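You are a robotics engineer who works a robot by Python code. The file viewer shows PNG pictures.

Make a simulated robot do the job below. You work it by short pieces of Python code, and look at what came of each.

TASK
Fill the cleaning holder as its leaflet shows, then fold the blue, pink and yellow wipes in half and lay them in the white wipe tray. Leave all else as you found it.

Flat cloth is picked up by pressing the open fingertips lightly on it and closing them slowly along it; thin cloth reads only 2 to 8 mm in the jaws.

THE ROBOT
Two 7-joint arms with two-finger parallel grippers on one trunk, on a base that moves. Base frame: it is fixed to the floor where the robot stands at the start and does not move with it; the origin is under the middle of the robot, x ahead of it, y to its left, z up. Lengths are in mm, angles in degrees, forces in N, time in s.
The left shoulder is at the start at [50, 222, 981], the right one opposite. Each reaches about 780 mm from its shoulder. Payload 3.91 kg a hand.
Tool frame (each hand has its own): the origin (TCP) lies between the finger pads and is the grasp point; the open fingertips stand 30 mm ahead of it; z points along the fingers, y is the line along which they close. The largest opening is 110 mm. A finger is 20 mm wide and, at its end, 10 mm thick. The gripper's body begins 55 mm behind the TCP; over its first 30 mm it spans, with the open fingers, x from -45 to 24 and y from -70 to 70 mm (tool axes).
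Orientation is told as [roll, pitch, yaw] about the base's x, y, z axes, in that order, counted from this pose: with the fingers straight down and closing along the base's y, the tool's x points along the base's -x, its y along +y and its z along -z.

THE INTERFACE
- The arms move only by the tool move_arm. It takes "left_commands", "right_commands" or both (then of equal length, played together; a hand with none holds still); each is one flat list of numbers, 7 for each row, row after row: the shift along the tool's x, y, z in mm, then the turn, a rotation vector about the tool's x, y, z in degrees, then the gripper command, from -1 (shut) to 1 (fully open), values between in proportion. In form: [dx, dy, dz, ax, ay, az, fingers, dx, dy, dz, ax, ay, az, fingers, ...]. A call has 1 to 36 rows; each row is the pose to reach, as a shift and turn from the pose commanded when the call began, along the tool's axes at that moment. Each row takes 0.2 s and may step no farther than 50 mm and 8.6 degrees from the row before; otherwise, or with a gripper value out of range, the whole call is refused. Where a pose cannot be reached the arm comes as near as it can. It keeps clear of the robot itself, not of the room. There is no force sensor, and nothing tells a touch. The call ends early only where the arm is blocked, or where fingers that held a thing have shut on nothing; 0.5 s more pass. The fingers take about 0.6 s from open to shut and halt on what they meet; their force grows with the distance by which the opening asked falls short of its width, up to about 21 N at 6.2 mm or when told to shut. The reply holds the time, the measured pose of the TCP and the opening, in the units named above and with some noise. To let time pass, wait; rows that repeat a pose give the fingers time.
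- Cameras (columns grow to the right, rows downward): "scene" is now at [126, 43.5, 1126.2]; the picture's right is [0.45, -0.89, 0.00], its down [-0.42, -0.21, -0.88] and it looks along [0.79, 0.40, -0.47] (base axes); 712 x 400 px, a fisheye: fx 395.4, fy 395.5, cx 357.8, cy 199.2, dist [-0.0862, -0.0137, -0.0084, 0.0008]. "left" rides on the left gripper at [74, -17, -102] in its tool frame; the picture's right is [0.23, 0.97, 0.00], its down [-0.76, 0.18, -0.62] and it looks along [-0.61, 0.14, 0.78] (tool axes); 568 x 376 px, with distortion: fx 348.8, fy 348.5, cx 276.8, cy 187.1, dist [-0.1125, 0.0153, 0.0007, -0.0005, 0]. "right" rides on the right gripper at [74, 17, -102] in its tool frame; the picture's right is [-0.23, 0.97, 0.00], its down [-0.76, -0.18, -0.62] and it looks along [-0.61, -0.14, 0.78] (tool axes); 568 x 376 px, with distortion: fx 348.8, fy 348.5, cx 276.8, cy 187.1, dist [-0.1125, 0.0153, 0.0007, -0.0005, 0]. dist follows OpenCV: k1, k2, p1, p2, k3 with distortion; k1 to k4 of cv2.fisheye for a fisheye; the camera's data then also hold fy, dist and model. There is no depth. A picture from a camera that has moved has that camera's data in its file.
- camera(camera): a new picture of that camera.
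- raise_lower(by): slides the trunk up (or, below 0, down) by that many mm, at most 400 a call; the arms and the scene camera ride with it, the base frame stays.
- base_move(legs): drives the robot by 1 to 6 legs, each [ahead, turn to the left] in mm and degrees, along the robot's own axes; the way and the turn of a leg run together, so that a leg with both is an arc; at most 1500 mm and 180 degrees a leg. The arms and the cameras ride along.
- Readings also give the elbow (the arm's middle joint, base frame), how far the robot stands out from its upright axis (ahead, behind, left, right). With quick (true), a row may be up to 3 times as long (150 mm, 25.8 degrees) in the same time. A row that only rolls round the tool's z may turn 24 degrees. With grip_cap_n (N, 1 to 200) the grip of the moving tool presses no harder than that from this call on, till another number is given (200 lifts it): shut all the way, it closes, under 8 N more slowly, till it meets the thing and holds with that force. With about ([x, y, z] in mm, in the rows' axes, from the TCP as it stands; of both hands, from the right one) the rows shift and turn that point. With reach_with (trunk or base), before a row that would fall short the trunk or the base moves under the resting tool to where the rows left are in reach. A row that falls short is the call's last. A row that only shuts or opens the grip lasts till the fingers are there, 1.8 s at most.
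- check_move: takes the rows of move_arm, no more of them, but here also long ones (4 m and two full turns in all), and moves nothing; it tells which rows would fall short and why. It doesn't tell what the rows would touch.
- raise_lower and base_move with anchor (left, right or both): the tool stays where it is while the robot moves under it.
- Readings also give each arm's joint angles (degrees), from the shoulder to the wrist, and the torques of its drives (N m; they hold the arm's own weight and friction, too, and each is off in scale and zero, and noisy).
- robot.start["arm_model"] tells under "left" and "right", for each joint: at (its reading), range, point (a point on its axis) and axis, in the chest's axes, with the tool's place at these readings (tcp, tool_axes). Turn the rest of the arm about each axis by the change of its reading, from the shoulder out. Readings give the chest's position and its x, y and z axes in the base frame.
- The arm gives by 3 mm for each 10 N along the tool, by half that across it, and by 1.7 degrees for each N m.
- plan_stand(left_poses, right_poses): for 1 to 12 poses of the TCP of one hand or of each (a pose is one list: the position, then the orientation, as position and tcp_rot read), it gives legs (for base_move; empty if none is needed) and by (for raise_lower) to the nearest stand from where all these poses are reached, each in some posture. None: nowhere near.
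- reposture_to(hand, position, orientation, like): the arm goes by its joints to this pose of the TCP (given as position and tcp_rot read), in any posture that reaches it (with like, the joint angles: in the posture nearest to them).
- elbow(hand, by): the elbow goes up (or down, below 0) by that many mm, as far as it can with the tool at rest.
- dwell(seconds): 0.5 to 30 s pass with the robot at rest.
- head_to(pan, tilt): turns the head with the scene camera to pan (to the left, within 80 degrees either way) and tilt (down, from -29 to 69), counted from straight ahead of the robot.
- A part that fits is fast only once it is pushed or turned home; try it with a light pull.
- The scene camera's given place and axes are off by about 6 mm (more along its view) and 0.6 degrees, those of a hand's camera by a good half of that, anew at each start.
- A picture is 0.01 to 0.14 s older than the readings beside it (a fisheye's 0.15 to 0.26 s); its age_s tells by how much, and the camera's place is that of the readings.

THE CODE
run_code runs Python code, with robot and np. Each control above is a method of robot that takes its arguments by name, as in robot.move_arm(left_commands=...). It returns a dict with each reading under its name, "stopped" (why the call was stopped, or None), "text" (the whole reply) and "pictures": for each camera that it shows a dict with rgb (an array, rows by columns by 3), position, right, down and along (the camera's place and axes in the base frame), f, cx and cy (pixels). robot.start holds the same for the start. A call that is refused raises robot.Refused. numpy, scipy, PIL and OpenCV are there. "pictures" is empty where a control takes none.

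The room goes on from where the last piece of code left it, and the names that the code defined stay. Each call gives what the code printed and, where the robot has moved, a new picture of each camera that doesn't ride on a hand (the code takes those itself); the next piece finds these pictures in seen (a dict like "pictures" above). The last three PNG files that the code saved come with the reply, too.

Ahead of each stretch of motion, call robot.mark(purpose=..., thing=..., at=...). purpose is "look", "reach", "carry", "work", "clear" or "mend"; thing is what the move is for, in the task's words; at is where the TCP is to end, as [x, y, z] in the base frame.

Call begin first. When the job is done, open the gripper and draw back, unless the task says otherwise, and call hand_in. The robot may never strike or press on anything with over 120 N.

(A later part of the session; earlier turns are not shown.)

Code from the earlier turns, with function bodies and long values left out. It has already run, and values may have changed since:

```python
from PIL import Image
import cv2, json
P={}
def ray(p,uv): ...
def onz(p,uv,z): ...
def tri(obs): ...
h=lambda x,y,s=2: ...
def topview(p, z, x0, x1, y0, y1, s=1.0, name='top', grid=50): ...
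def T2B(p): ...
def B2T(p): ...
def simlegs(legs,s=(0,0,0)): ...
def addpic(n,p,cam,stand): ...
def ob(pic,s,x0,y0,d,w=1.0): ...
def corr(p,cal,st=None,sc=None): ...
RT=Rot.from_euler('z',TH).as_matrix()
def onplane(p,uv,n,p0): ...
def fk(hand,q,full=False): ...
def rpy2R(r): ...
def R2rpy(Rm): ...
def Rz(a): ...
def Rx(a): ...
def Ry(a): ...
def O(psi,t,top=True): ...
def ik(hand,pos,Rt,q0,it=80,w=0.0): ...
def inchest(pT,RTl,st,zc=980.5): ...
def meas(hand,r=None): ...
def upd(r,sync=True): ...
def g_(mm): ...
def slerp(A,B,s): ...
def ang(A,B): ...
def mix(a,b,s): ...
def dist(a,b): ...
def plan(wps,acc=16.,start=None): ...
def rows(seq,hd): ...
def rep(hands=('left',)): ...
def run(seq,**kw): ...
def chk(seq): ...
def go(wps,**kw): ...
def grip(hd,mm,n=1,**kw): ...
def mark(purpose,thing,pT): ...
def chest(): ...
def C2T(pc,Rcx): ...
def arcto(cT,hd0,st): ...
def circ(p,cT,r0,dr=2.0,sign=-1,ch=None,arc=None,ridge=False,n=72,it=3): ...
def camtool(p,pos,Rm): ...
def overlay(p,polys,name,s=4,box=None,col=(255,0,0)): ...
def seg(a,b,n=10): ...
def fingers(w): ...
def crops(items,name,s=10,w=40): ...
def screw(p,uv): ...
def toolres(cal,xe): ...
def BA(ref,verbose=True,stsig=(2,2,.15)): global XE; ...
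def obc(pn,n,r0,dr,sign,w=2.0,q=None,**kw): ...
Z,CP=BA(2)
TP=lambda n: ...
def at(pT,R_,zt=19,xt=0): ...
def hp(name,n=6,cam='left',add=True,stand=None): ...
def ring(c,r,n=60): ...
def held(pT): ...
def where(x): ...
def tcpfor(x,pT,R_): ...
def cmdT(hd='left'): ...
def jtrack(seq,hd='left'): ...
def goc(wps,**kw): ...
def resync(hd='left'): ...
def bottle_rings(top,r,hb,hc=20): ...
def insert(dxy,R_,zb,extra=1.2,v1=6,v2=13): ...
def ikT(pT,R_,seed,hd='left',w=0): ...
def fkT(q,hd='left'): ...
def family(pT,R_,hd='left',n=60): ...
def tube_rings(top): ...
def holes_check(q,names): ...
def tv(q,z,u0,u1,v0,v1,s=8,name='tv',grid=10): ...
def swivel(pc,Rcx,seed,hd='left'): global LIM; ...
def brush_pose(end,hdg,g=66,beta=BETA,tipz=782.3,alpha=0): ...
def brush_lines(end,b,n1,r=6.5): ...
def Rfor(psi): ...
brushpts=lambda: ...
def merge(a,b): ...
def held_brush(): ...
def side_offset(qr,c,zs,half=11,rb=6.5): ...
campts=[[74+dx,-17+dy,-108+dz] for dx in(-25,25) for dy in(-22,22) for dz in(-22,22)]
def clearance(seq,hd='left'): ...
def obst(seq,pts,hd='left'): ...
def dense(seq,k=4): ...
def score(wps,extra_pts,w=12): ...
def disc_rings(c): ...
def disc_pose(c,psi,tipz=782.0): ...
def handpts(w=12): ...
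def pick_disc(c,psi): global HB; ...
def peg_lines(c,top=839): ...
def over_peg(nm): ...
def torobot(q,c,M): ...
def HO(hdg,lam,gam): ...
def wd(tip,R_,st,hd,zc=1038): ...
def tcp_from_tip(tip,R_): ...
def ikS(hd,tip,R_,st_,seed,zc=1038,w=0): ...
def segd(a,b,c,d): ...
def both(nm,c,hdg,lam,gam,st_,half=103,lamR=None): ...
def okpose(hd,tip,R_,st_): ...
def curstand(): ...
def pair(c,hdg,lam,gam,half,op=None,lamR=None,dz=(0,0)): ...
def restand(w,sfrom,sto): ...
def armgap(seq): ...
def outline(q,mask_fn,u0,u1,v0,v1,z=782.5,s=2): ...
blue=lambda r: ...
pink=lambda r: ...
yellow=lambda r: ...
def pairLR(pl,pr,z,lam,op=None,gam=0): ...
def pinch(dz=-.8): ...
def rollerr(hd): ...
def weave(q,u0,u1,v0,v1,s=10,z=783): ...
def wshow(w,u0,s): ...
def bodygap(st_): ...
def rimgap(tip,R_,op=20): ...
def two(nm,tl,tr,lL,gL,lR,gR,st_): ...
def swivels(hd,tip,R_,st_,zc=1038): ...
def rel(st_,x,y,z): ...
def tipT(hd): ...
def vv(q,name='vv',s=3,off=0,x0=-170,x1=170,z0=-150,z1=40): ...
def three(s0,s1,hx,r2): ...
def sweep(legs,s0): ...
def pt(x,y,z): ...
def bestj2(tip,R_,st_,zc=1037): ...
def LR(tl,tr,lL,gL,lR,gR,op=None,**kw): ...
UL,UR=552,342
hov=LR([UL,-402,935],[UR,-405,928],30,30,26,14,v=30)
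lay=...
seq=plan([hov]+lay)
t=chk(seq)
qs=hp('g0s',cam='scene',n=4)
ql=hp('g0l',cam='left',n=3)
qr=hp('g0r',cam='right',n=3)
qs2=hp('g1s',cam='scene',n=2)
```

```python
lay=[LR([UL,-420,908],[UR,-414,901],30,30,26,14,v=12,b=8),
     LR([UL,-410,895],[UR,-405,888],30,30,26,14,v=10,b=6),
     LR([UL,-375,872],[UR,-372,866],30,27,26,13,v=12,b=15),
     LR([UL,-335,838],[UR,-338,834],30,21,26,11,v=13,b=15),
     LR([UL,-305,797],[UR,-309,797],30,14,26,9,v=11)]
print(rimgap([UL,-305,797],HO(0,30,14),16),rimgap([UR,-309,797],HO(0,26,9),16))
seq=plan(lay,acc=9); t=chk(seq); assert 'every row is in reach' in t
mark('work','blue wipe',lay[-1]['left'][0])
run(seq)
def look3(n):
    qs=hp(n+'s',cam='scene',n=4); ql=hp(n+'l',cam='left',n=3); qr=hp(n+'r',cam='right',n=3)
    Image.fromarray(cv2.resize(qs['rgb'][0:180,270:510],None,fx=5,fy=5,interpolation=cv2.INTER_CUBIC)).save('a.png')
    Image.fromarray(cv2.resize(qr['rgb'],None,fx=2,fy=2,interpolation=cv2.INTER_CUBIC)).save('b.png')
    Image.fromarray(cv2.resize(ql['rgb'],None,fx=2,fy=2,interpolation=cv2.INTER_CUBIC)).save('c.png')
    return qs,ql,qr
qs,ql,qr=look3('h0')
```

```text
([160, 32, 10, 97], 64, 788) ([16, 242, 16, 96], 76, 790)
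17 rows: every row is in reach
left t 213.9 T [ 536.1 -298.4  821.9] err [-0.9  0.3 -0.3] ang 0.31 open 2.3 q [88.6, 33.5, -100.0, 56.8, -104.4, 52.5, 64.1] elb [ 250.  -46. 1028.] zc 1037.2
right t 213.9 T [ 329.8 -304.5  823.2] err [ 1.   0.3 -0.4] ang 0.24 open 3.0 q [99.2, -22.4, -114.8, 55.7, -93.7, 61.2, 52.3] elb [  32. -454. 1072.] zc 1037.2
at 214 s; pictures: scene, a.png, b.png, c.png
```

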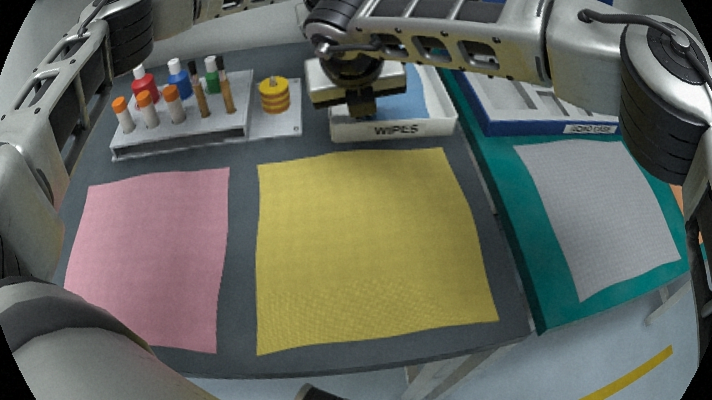

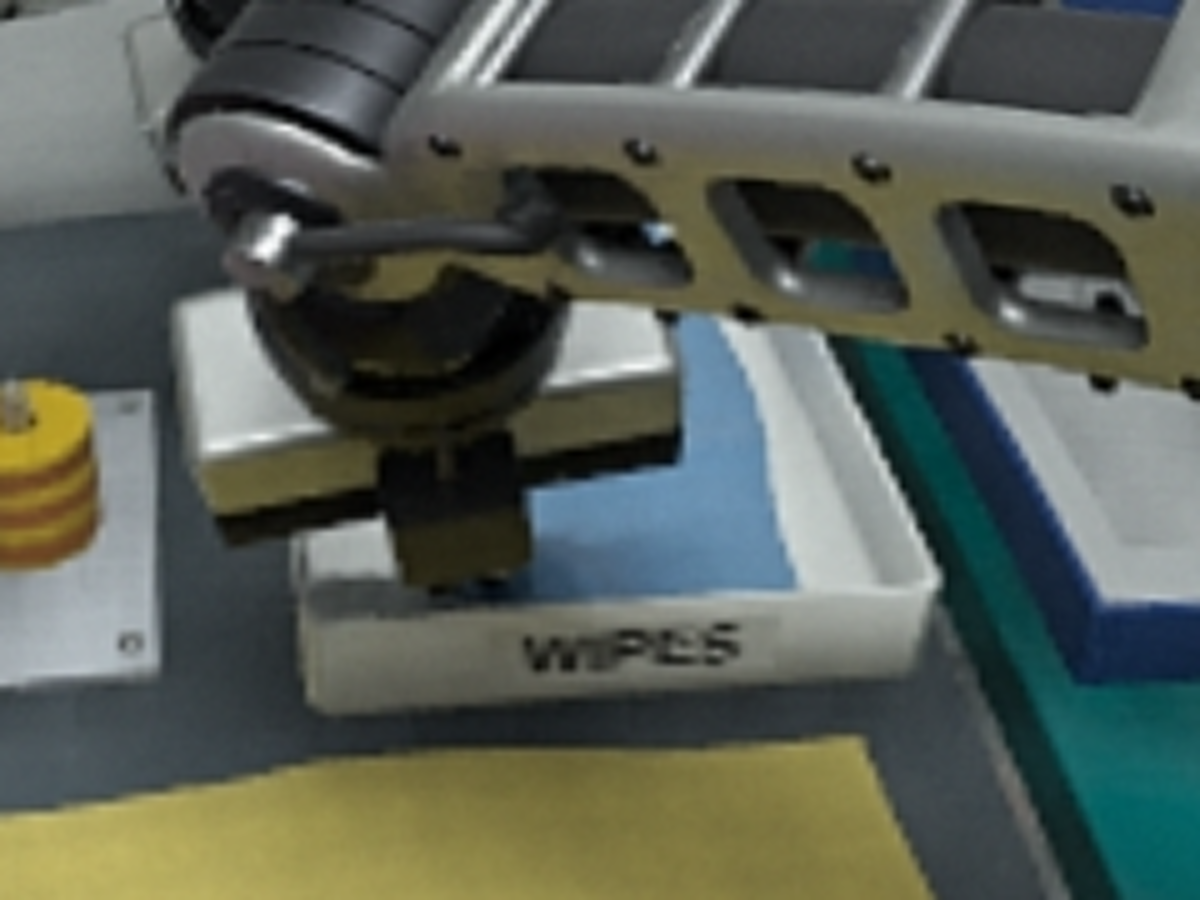

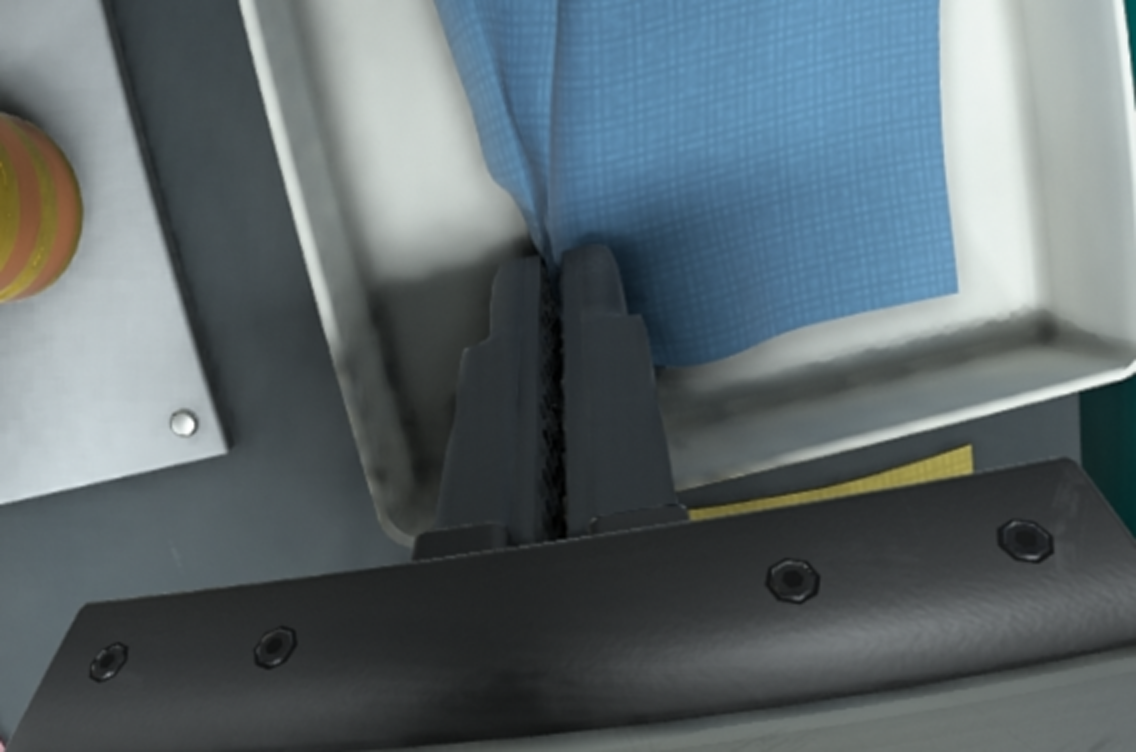

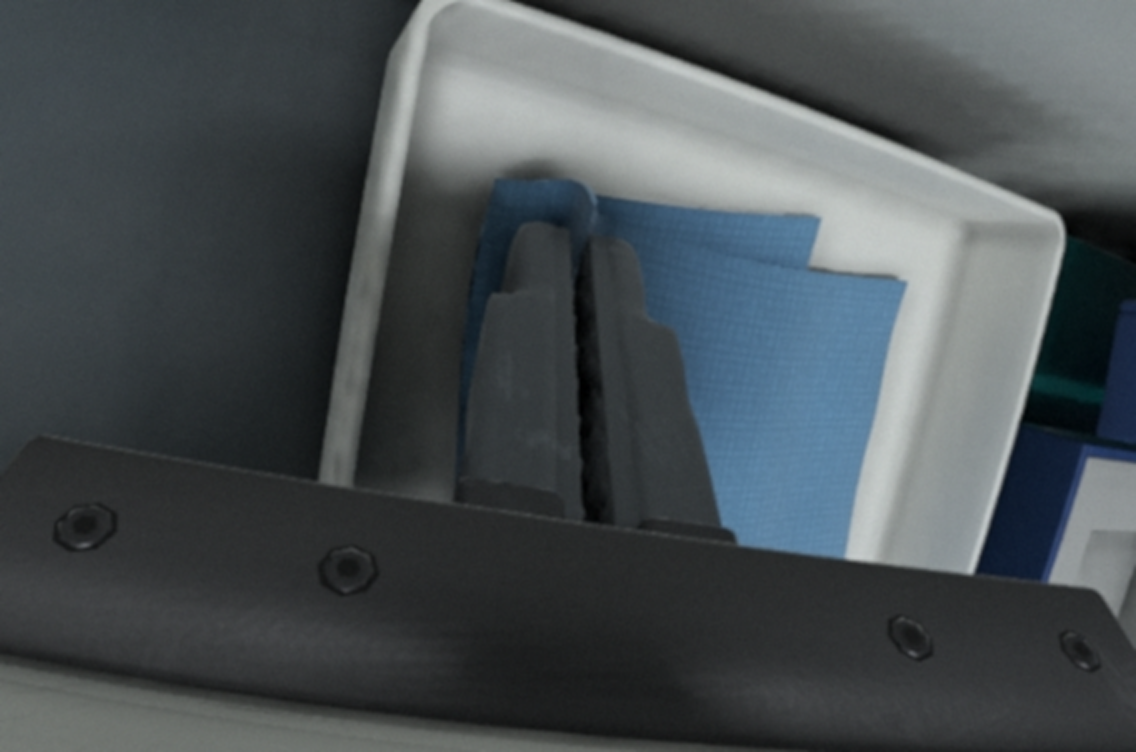

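```python
tv(ql,786,470,610,-450,-250,6,'a',10); tv(qr,786,290,450,-450,-250,6,'b',10);
```

```text
at 214 s; pictures: a.png, b.png
```

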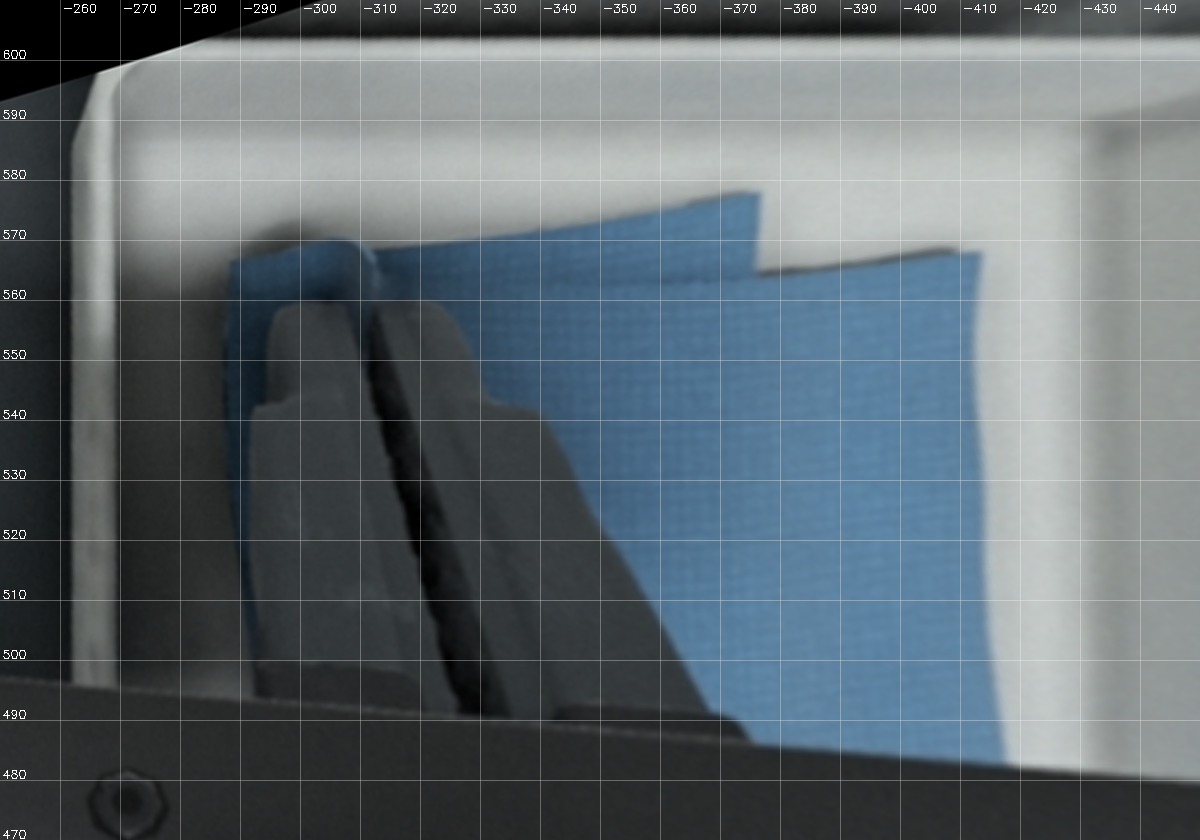

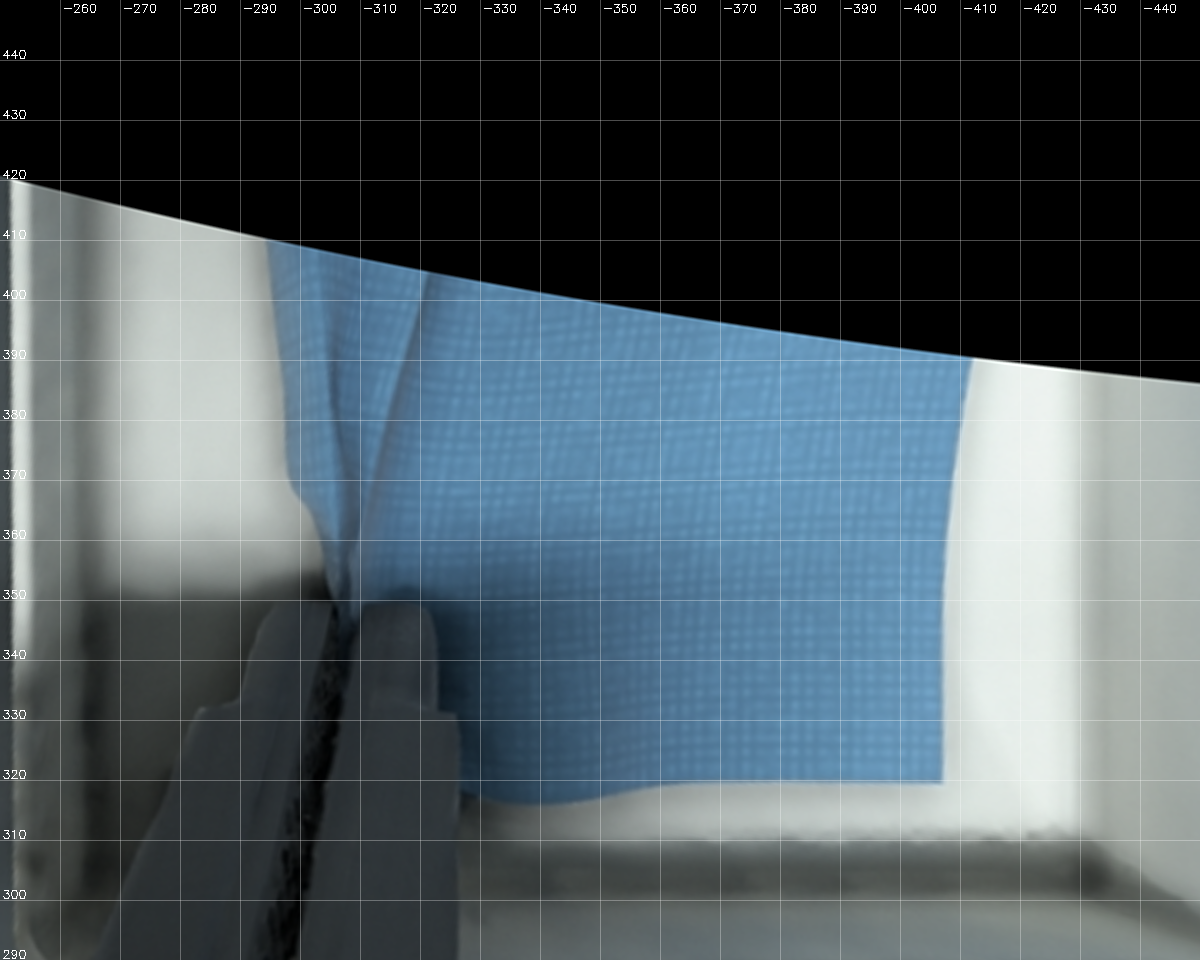

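```python
print('case near-left top',[B2T(x).round(1) if np.ndim(x) else x for x in (tri([(CP['g0r'],[730/2,343/2]),(CP['g0s'],[200+1160/4-.4,485/4-.4])]),)] if False else '')
def tri2(obs):
    A=np.zeros((3,3)); b=np.zeros(3)
    for q,uv in obs:
        d=ray(q,np.array([uv],float))[0]; d=d/np.linalg.norm(d); M=np.eye(3)-np.outer(d,d); A+=M; b+=M@q['position']
    return B2T(np.linalg.solve(A,b)).round(1)
print(tri2([(CP['g0r'],[730/2,343/2]),(CP['g0s'],[200+1160/4-.4,485/4-.4]),(CP['e0l'],[820/2,238/2])]))
tv(CP['g0r'],815,270,480,-560,-380,4,'a',10); tv(CP['g0s'],815,270,640,-620,-380,2.5,'b',20)
Image.fromarray(cv2.resize(P['s5']['rgb'][40:300,500:712],None,fx=4,fy=4,interpolation=cv2.INTER_CUBIC)).save('c.png')
```

```text
case near-left top 
[ 295.1 -484.4  811.5]
at 214 s; pictures: a.png, b.png, c.png
```

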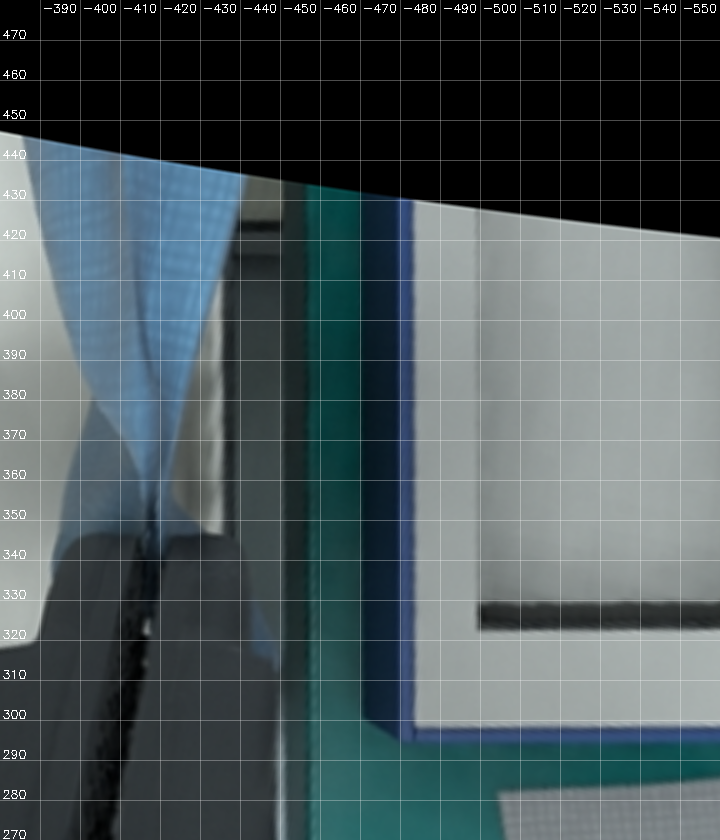

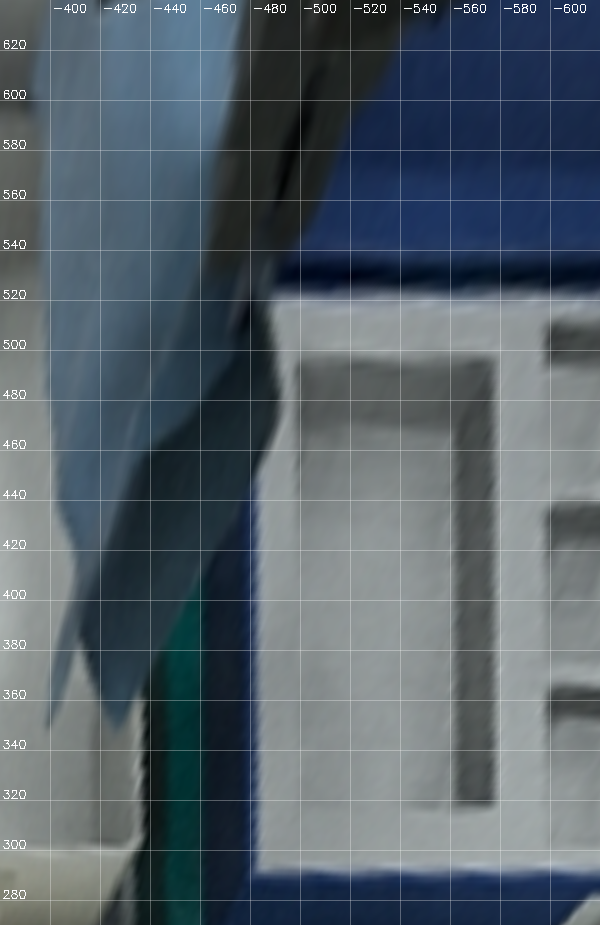

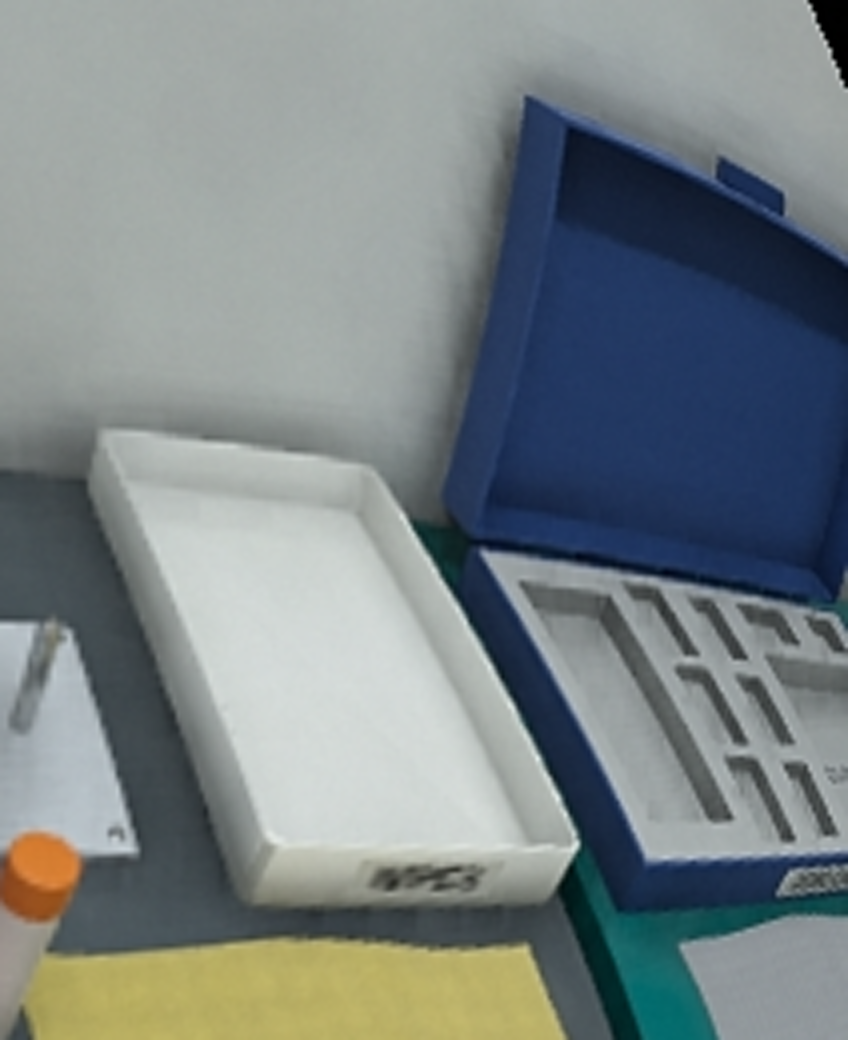

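```python
S5=curstand()
up=[LR([UL,-340,845],[UR,-342,840],30,21,26,11,v=22,b=15),
    LR([UL,-405,935],[UR,-407,928],31,33,26,15,v=24,b=25),
    LR([UL,-454,940],[UR,-455,933],33,38,26,18,v=14)]
print(wd([UL,-454,940],HO(0,33,38),S5,'left'),wd([UL,-454,900],HO(0,33,38),S5,'left'))
def lidgap(seq):
    pts=np.array(handpts(4)+campts+[[x,y,z] for x in(-45,24) for y in(-70,70) for z in(-55,-85)],float); lo,hi=np.array([528,-800,780]),np.array([615,-480,1060])
    return round(min(np.linalg.norm(np.maximum(0,np.maximum(lo-X,X-hi)),axis=1).min() for X in[B2T(s['left'][0]+pts@s['left'][1].T) for s in seq]),1)
seq=plan(up,acc=7); t=chk(seq); print(lidgap(seq),armgap(seq)); clearance(seq,'left')
assert 'every row is in reach' in t and lidgap(seq)>8
mark('mend','blue wipe',up[-1]['left'][0])
run(seq)
qs,ql,qr=look3('i0')
```

```text
563.2209946444689 561.2721048706006
14 rows: every row is in reach
13.2 61
gaps {'wrist': 128, 'flange': 100, 'cam': 37, 'bodyA': 97, 'bodyB': 97}
left t 217.2 T [ 535.1 -438.4  959.5] err [-0.5  0.1 -0.3] ang 0.17 open 2.6 q [95.2, 17.8, -90.9, 40.6, -95.9, 46.3, 66.7] elb [ 239. -126. 1063.] zc 1037.1
right t 217.2 T [ 329.3 -446.6  958.5] err [ 0.5  0.1 -0.1] ang 0.24 open 3.0 q [113.3, -4.3, -109.8, 63.5, -89.0, 70.9, 35.2] elb [  -5. -535. 1148.] zc 1037.1
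at 218 s; pictures: scene, a.png, b.png, c.png
```

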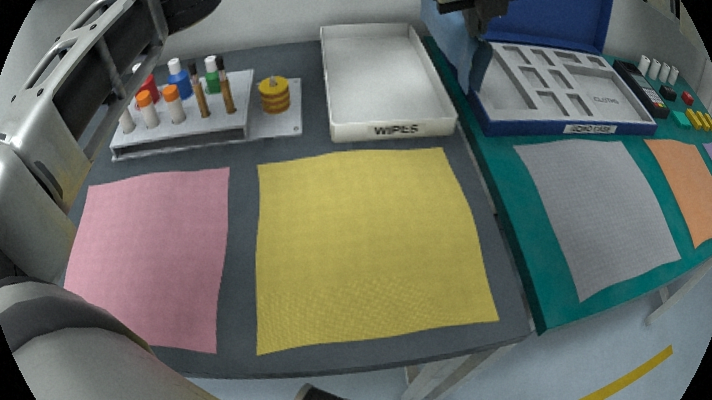

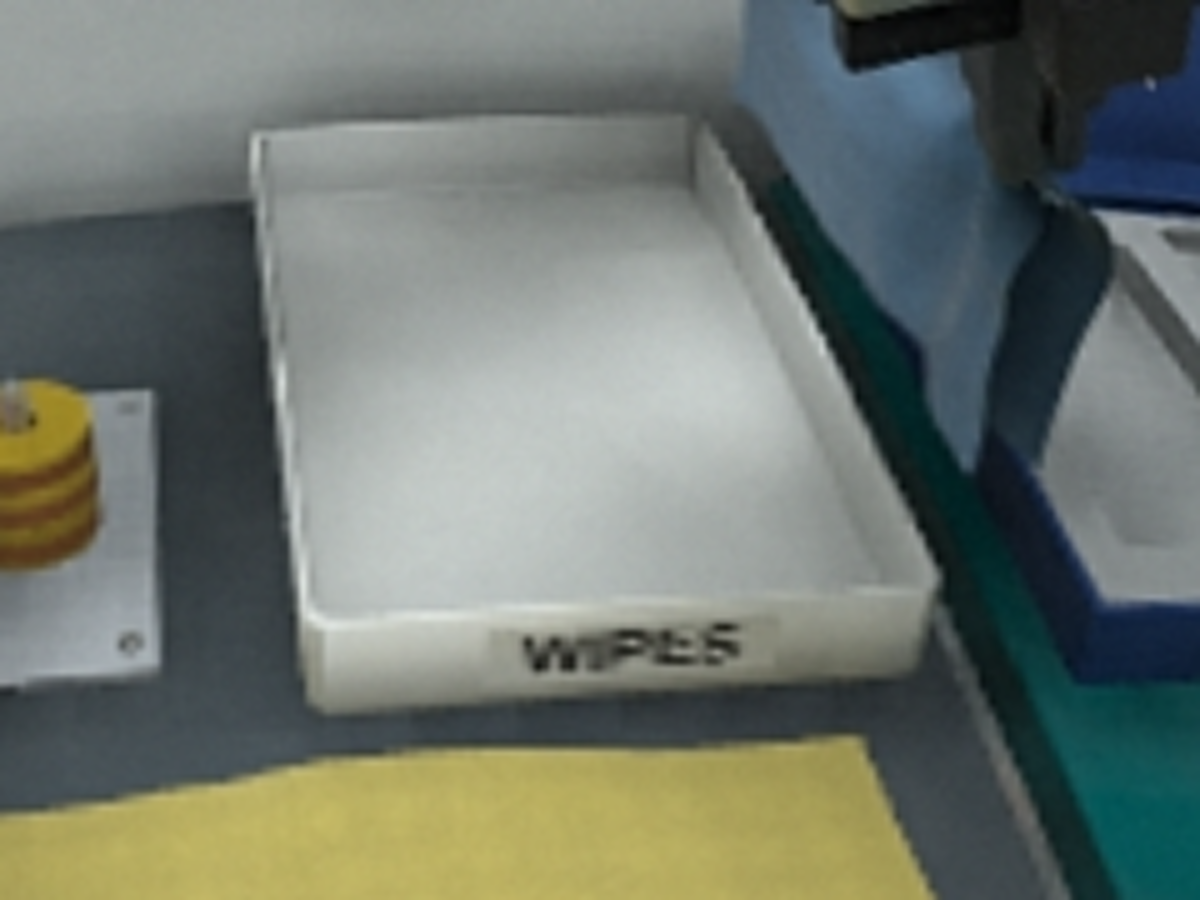

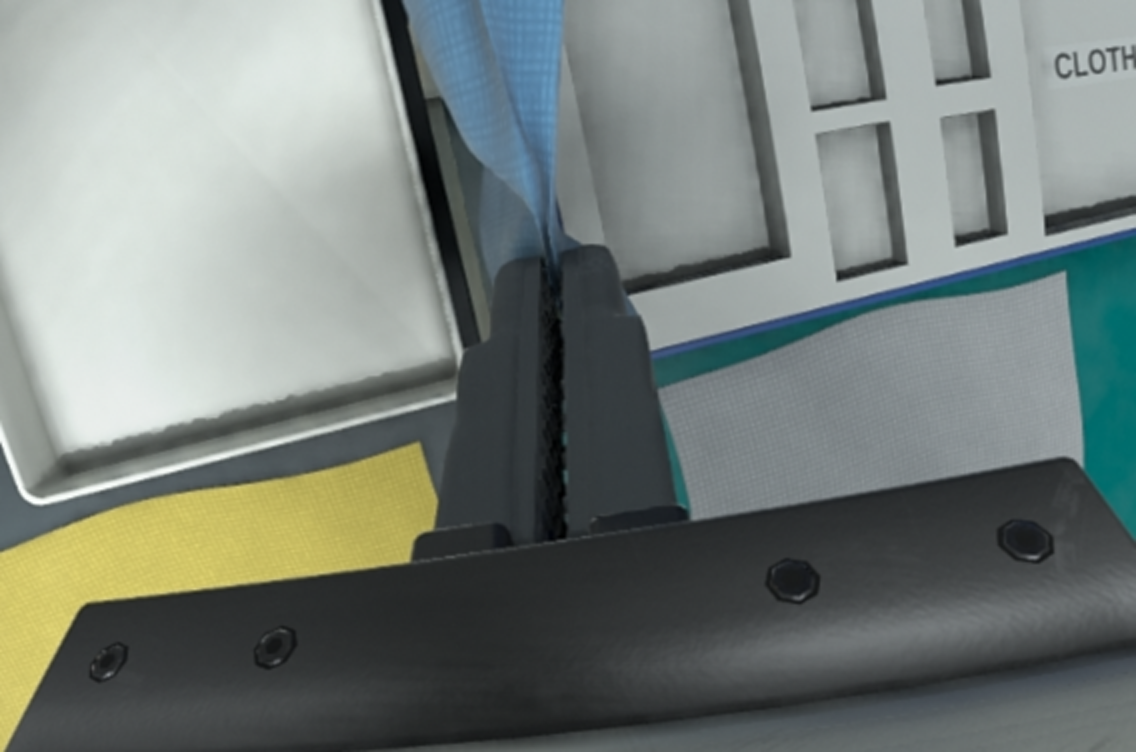

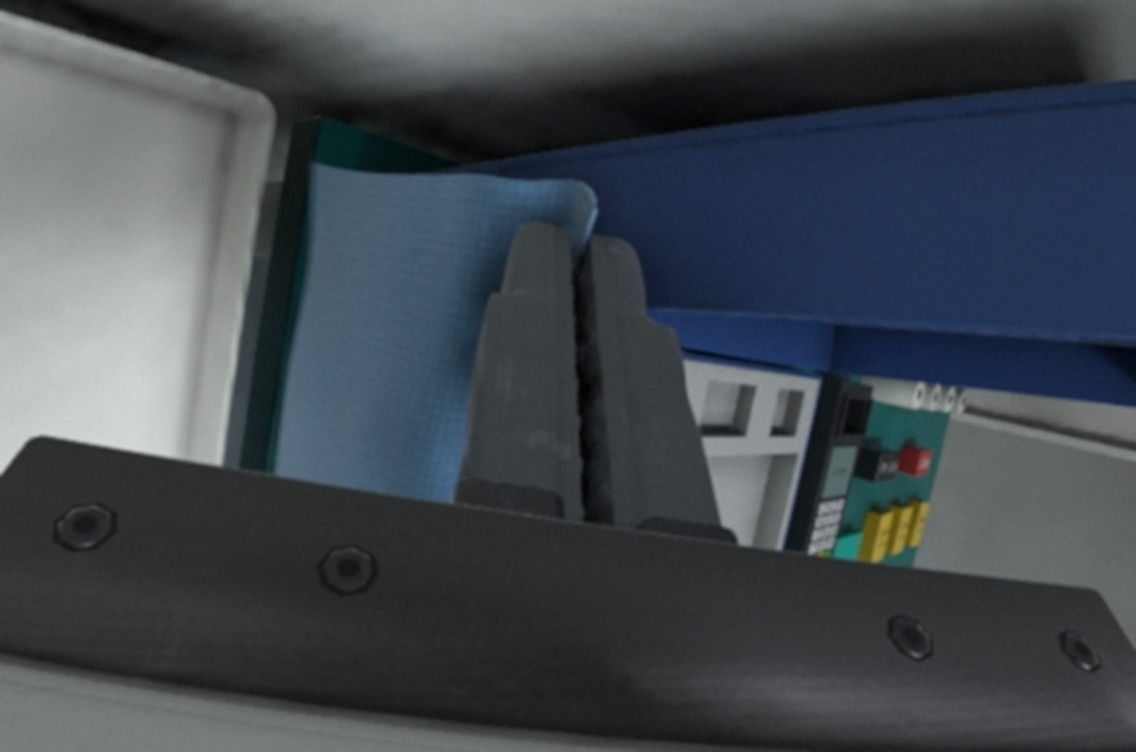

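```python
print('far',B2T(onz(ql,np.array([[313/2,163/2]]),826)).round(),B2T(onz(ql,np.array([[272/2,470/2]]),826)).round(),'near',B2T(onz(qs,np.array([[270+970/5-.4,473/5-.4]]),828)).round())
def laypath(dz=0,vl=-305,vr=-311,dzr=-6):
    return [LR([UL,-453,905],[UR,-454,905+dzr],33,38,26,18,v=14,b=10),
     LR([UL,-420,892],[UR,-423,892+dzr],32,34,26,16,v=14,b=12),
     LR([UL,-385,868],[UR,-390,868+dzr],31,28,26,14,v=14,b=12),
     LR([UL,-362,838],[UR,-368,838+dzr],30,23,26,12,v=14,b=12),
     LR([UL,-342,808+dz],[UR,-348,806+dz],30,19,26,10,v=13,b=12),
     LR([UL,vl,797+dz],[UR,vr,797+dz],30,14,26,9,v=11)]
lay=laypath()
seq=plan(lay,acc=9); t=chk(seq); print(lidgap(seq)); assert 'every row is in reach' in t
mark('work','blue wipe',lay[-1]['left'][0])
run(seq)
qs,ql,qr=look3('j0')
tv(ql,786,470,610,-450,-250,6,'c',10); tv(qr,786,290,450,-450,-250,6,'b',10);
```

```text
far [ 574. -447.  826.] [ 472. -450.  826.] near [ 335. -454.  828.]
18 rows: every row is in reach
13.4
left t 222.1 T [ 536.4 -298.8  822.4] err [-0.6 -0.   0.2] ang 0.32 open 2.6 q [88.9, 33.4, -100.5, 56.5, -103.9, 52.3, 63.9] elb [ 251.  -47. 1029.] zc 1037.1
right t 222.1 T [ 329.5 -308.1  823.7] err [ 0.6 -1.3  0.1] ang 0.33 open 3.0 q [98.4, -21.3, -113.3, 56.4, -95.6, 62.0, 52.1] elb [  32. -459. 1069.] zc 1037.1
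at 222 s; pictures: scene, a.png, c.png, b.png
```

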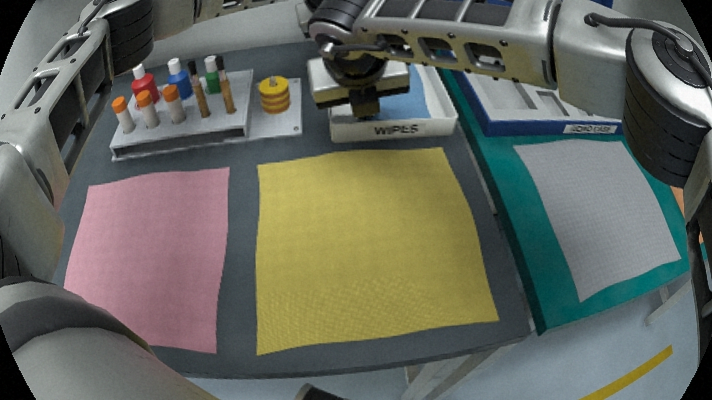

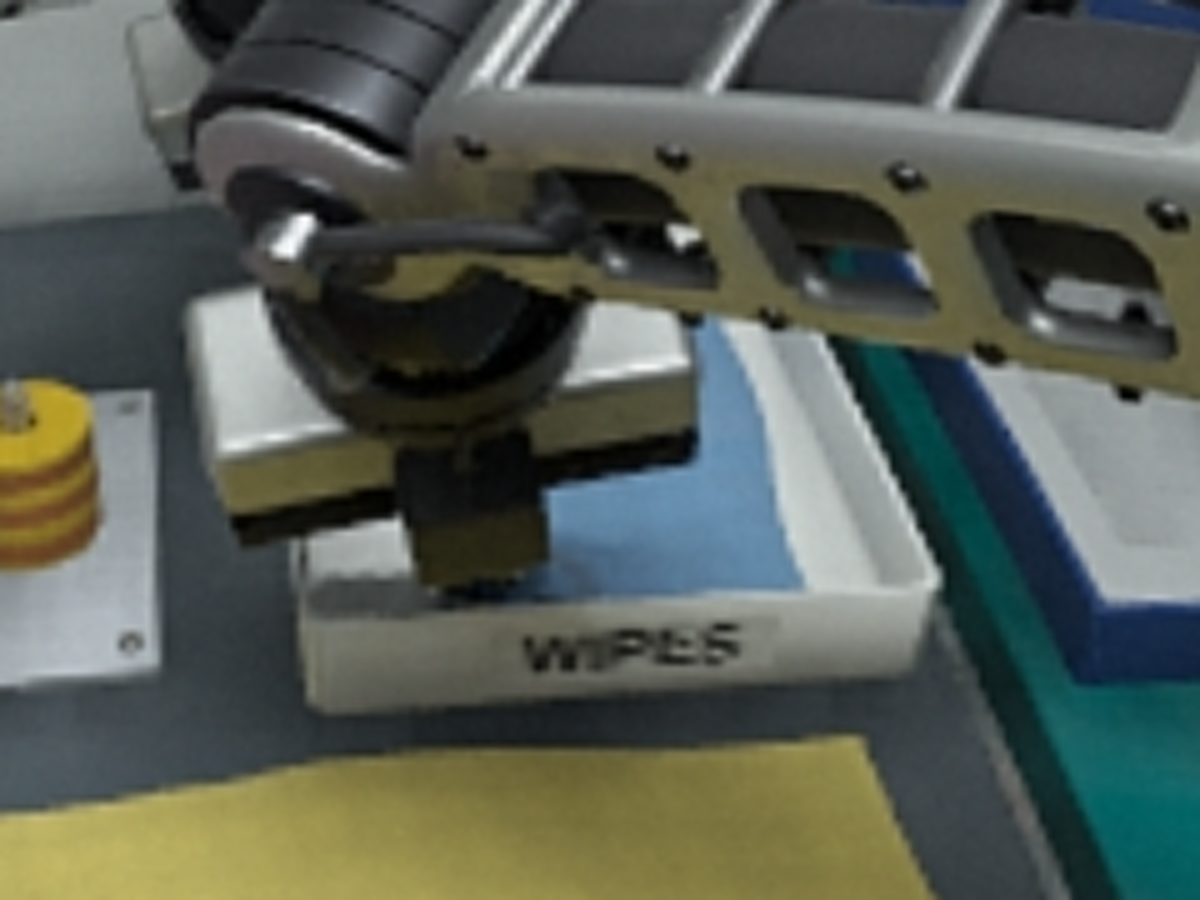

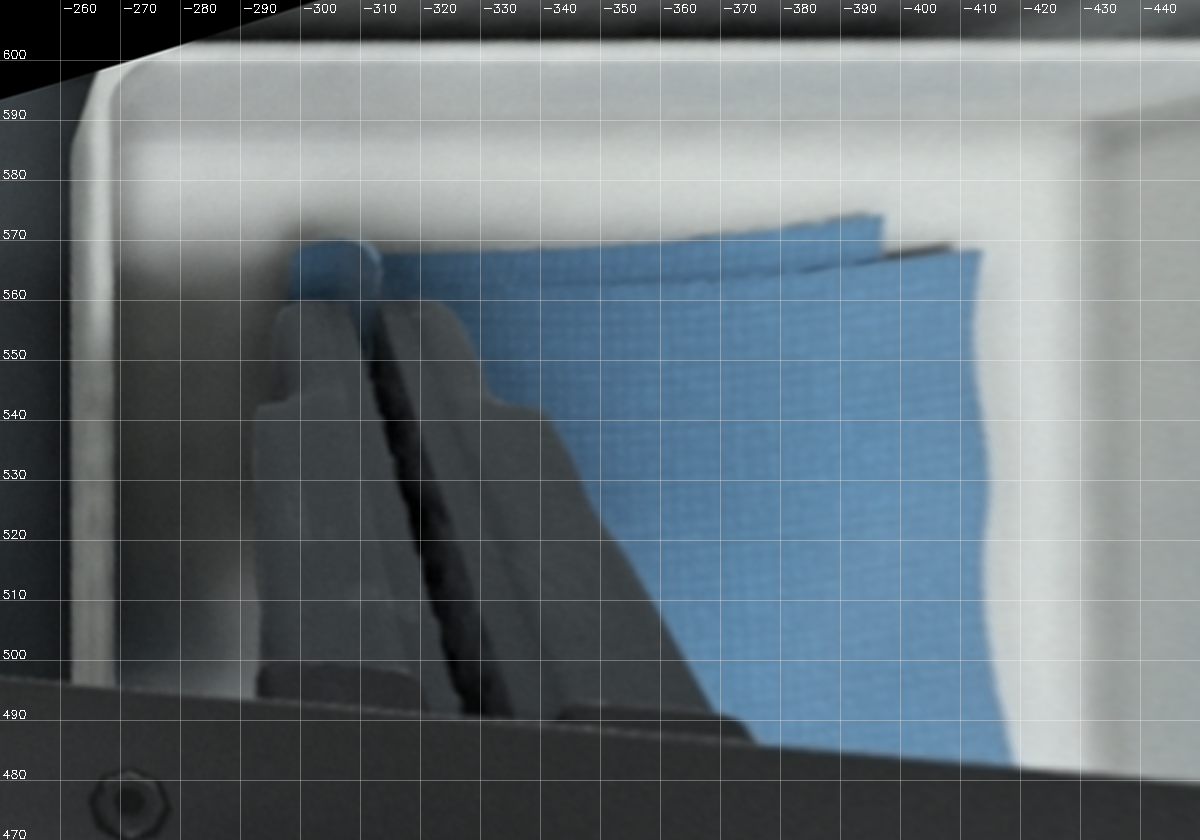

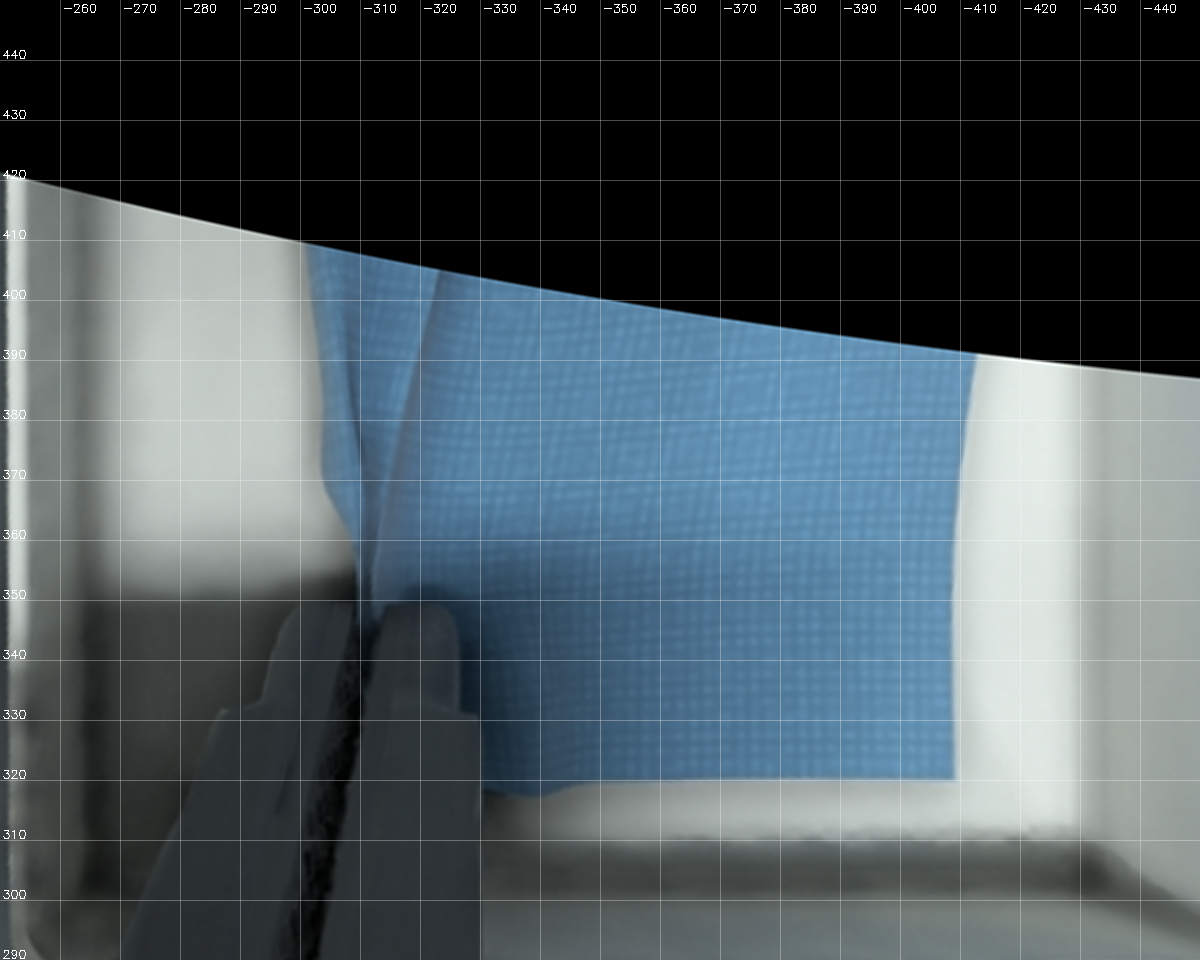

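```python
def relpath(dz=0,vl=-305,vr=-311):
    return [LR([UL,vl+3,799+dz],[UR,vr+3,799+dz],30,13,26,8,op=12,v=3,b=1),
            LR([UL,vl+8,810+dz],[UR,vr+6,810+dz],30,11,26,5,op=14,v=7,b=5),
            LR([UL-8,vl+10,835+dz],[UR-6,vr+4,835+dz],29,10,26,3,op=16,v=14,b=12),
            LR([UL-45,vl-5,900],[UR-45,vr-15,900],26,8,24,0,op=30,v=26)]
rl=relpath(); seq=plan(rl,acc=9); t=chk(seq); print(armgap(seq))
for s in seq:
    out=[]
    for hd in('left','right'):
        R_=RT.T@s[hd][1]; tip=B2T(s[hd][0])+30*R_[:,2]; op=(s[hd][2]+1)*55; out.append((tip.round().tolist(),round(op),min(rimgap(tip,R_,op)[0])))
    print(out)
```

```text
11 rows: every row is in reach
66
[([552.0, -303.0, 798.0], 6, 13), ([342.0, -309.0, 798.0], 6, 16)]
[([552.0, -302.0, 799.0], 12, 10), ([342.0, -308.0, 799.0], 12, 17)]
[([552.0, -300.0, 804.0], 13, 8), ([342.0, -307.0, 804.0], 13, 17)]
[([552.0, -298.0, 809.0], 14, 8), ([342.0, -305.0, 809.0], 14, 17)]
[([549.0, -296.0, 820.0], 15, 12), ([340.0, -306.0, 820.0], 15, 22)]
[([544.0, -296.0, 833.0], 16, 18), ([336.0, -307.0, 833.0], 16, 27)]
[([538.0, -298.0, 846.0], 18, 28), ([329.0, -310.0, 846.0], 18, 32)]
[([528.0, -301.0, 862.0], 22, 43), ([320.0, -315.0, 862.0], 22, 44)]
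[([517.0, -306.0, 882.0], 26, 62), ([308.0, -321.0, 882.0], 26, 63)]
[([510.0, -309.0, 895.0], 29, 75), ([300.0, -324.0, 895.0], 29, 76)]
[([507.0, -310.0, 900.0], 30, 80), ([297.0, -326.0, 900.0], 30, 82)]
at 222 s; pictures: scene
```

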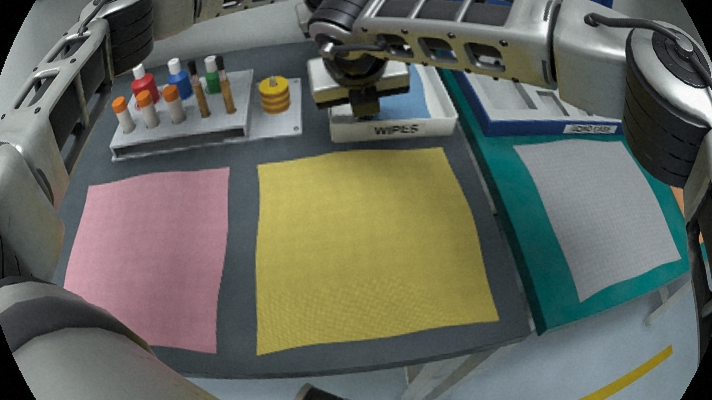

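```python
def release(dz=0,vl=-305,vr=-311,tail=None):
    rl=relpath(dz,vl,vr); rl[0]=LR([UL,vl+3,798+dz],[UR,vr+3,798+dz],30,13,26,8,op=14)
    if tail is not None: rl=rl[:3]+tail
    s0={hd:(T2B(rl[0][hd][0]),RT@rl[0][hd][1],g_(14)) for hd in('left','right')}
    return [s0,s0]+plan(rl[1:],acc=9,start=s0)
seq=release(); t=chk(seq); assert 'every row is in reach' in t
mark('clear','blue wipe',B2T(seq[-1]['left'][0]))
run(seq)
qs,ql,qr=look3('k0')
```

```text
12 rows: every row is in reach
left t 224.9 T [ 493.4 -306.1  926.6] err [-0.4  0.1 -0.1] ang 0.07 open 30.4 q [102.1, 33.3, -100.7, 64.4, -98.5, 71.4, 64.3] elb [ 246.  -44. 1088.] zc 1037.0
right t 224.9 T [ 284.1 -325.6  927.4] err [-0.6  0.4 -0. ] ang 0.35 open 30.0 q [110.4, -6.2, -102.7, 75.5, -86.0, 66.2, 53.7] elb [   3. -527. 1135.] zc 1037.0
at 225 s; pictures: scene, a.png, b.png, c.png
```

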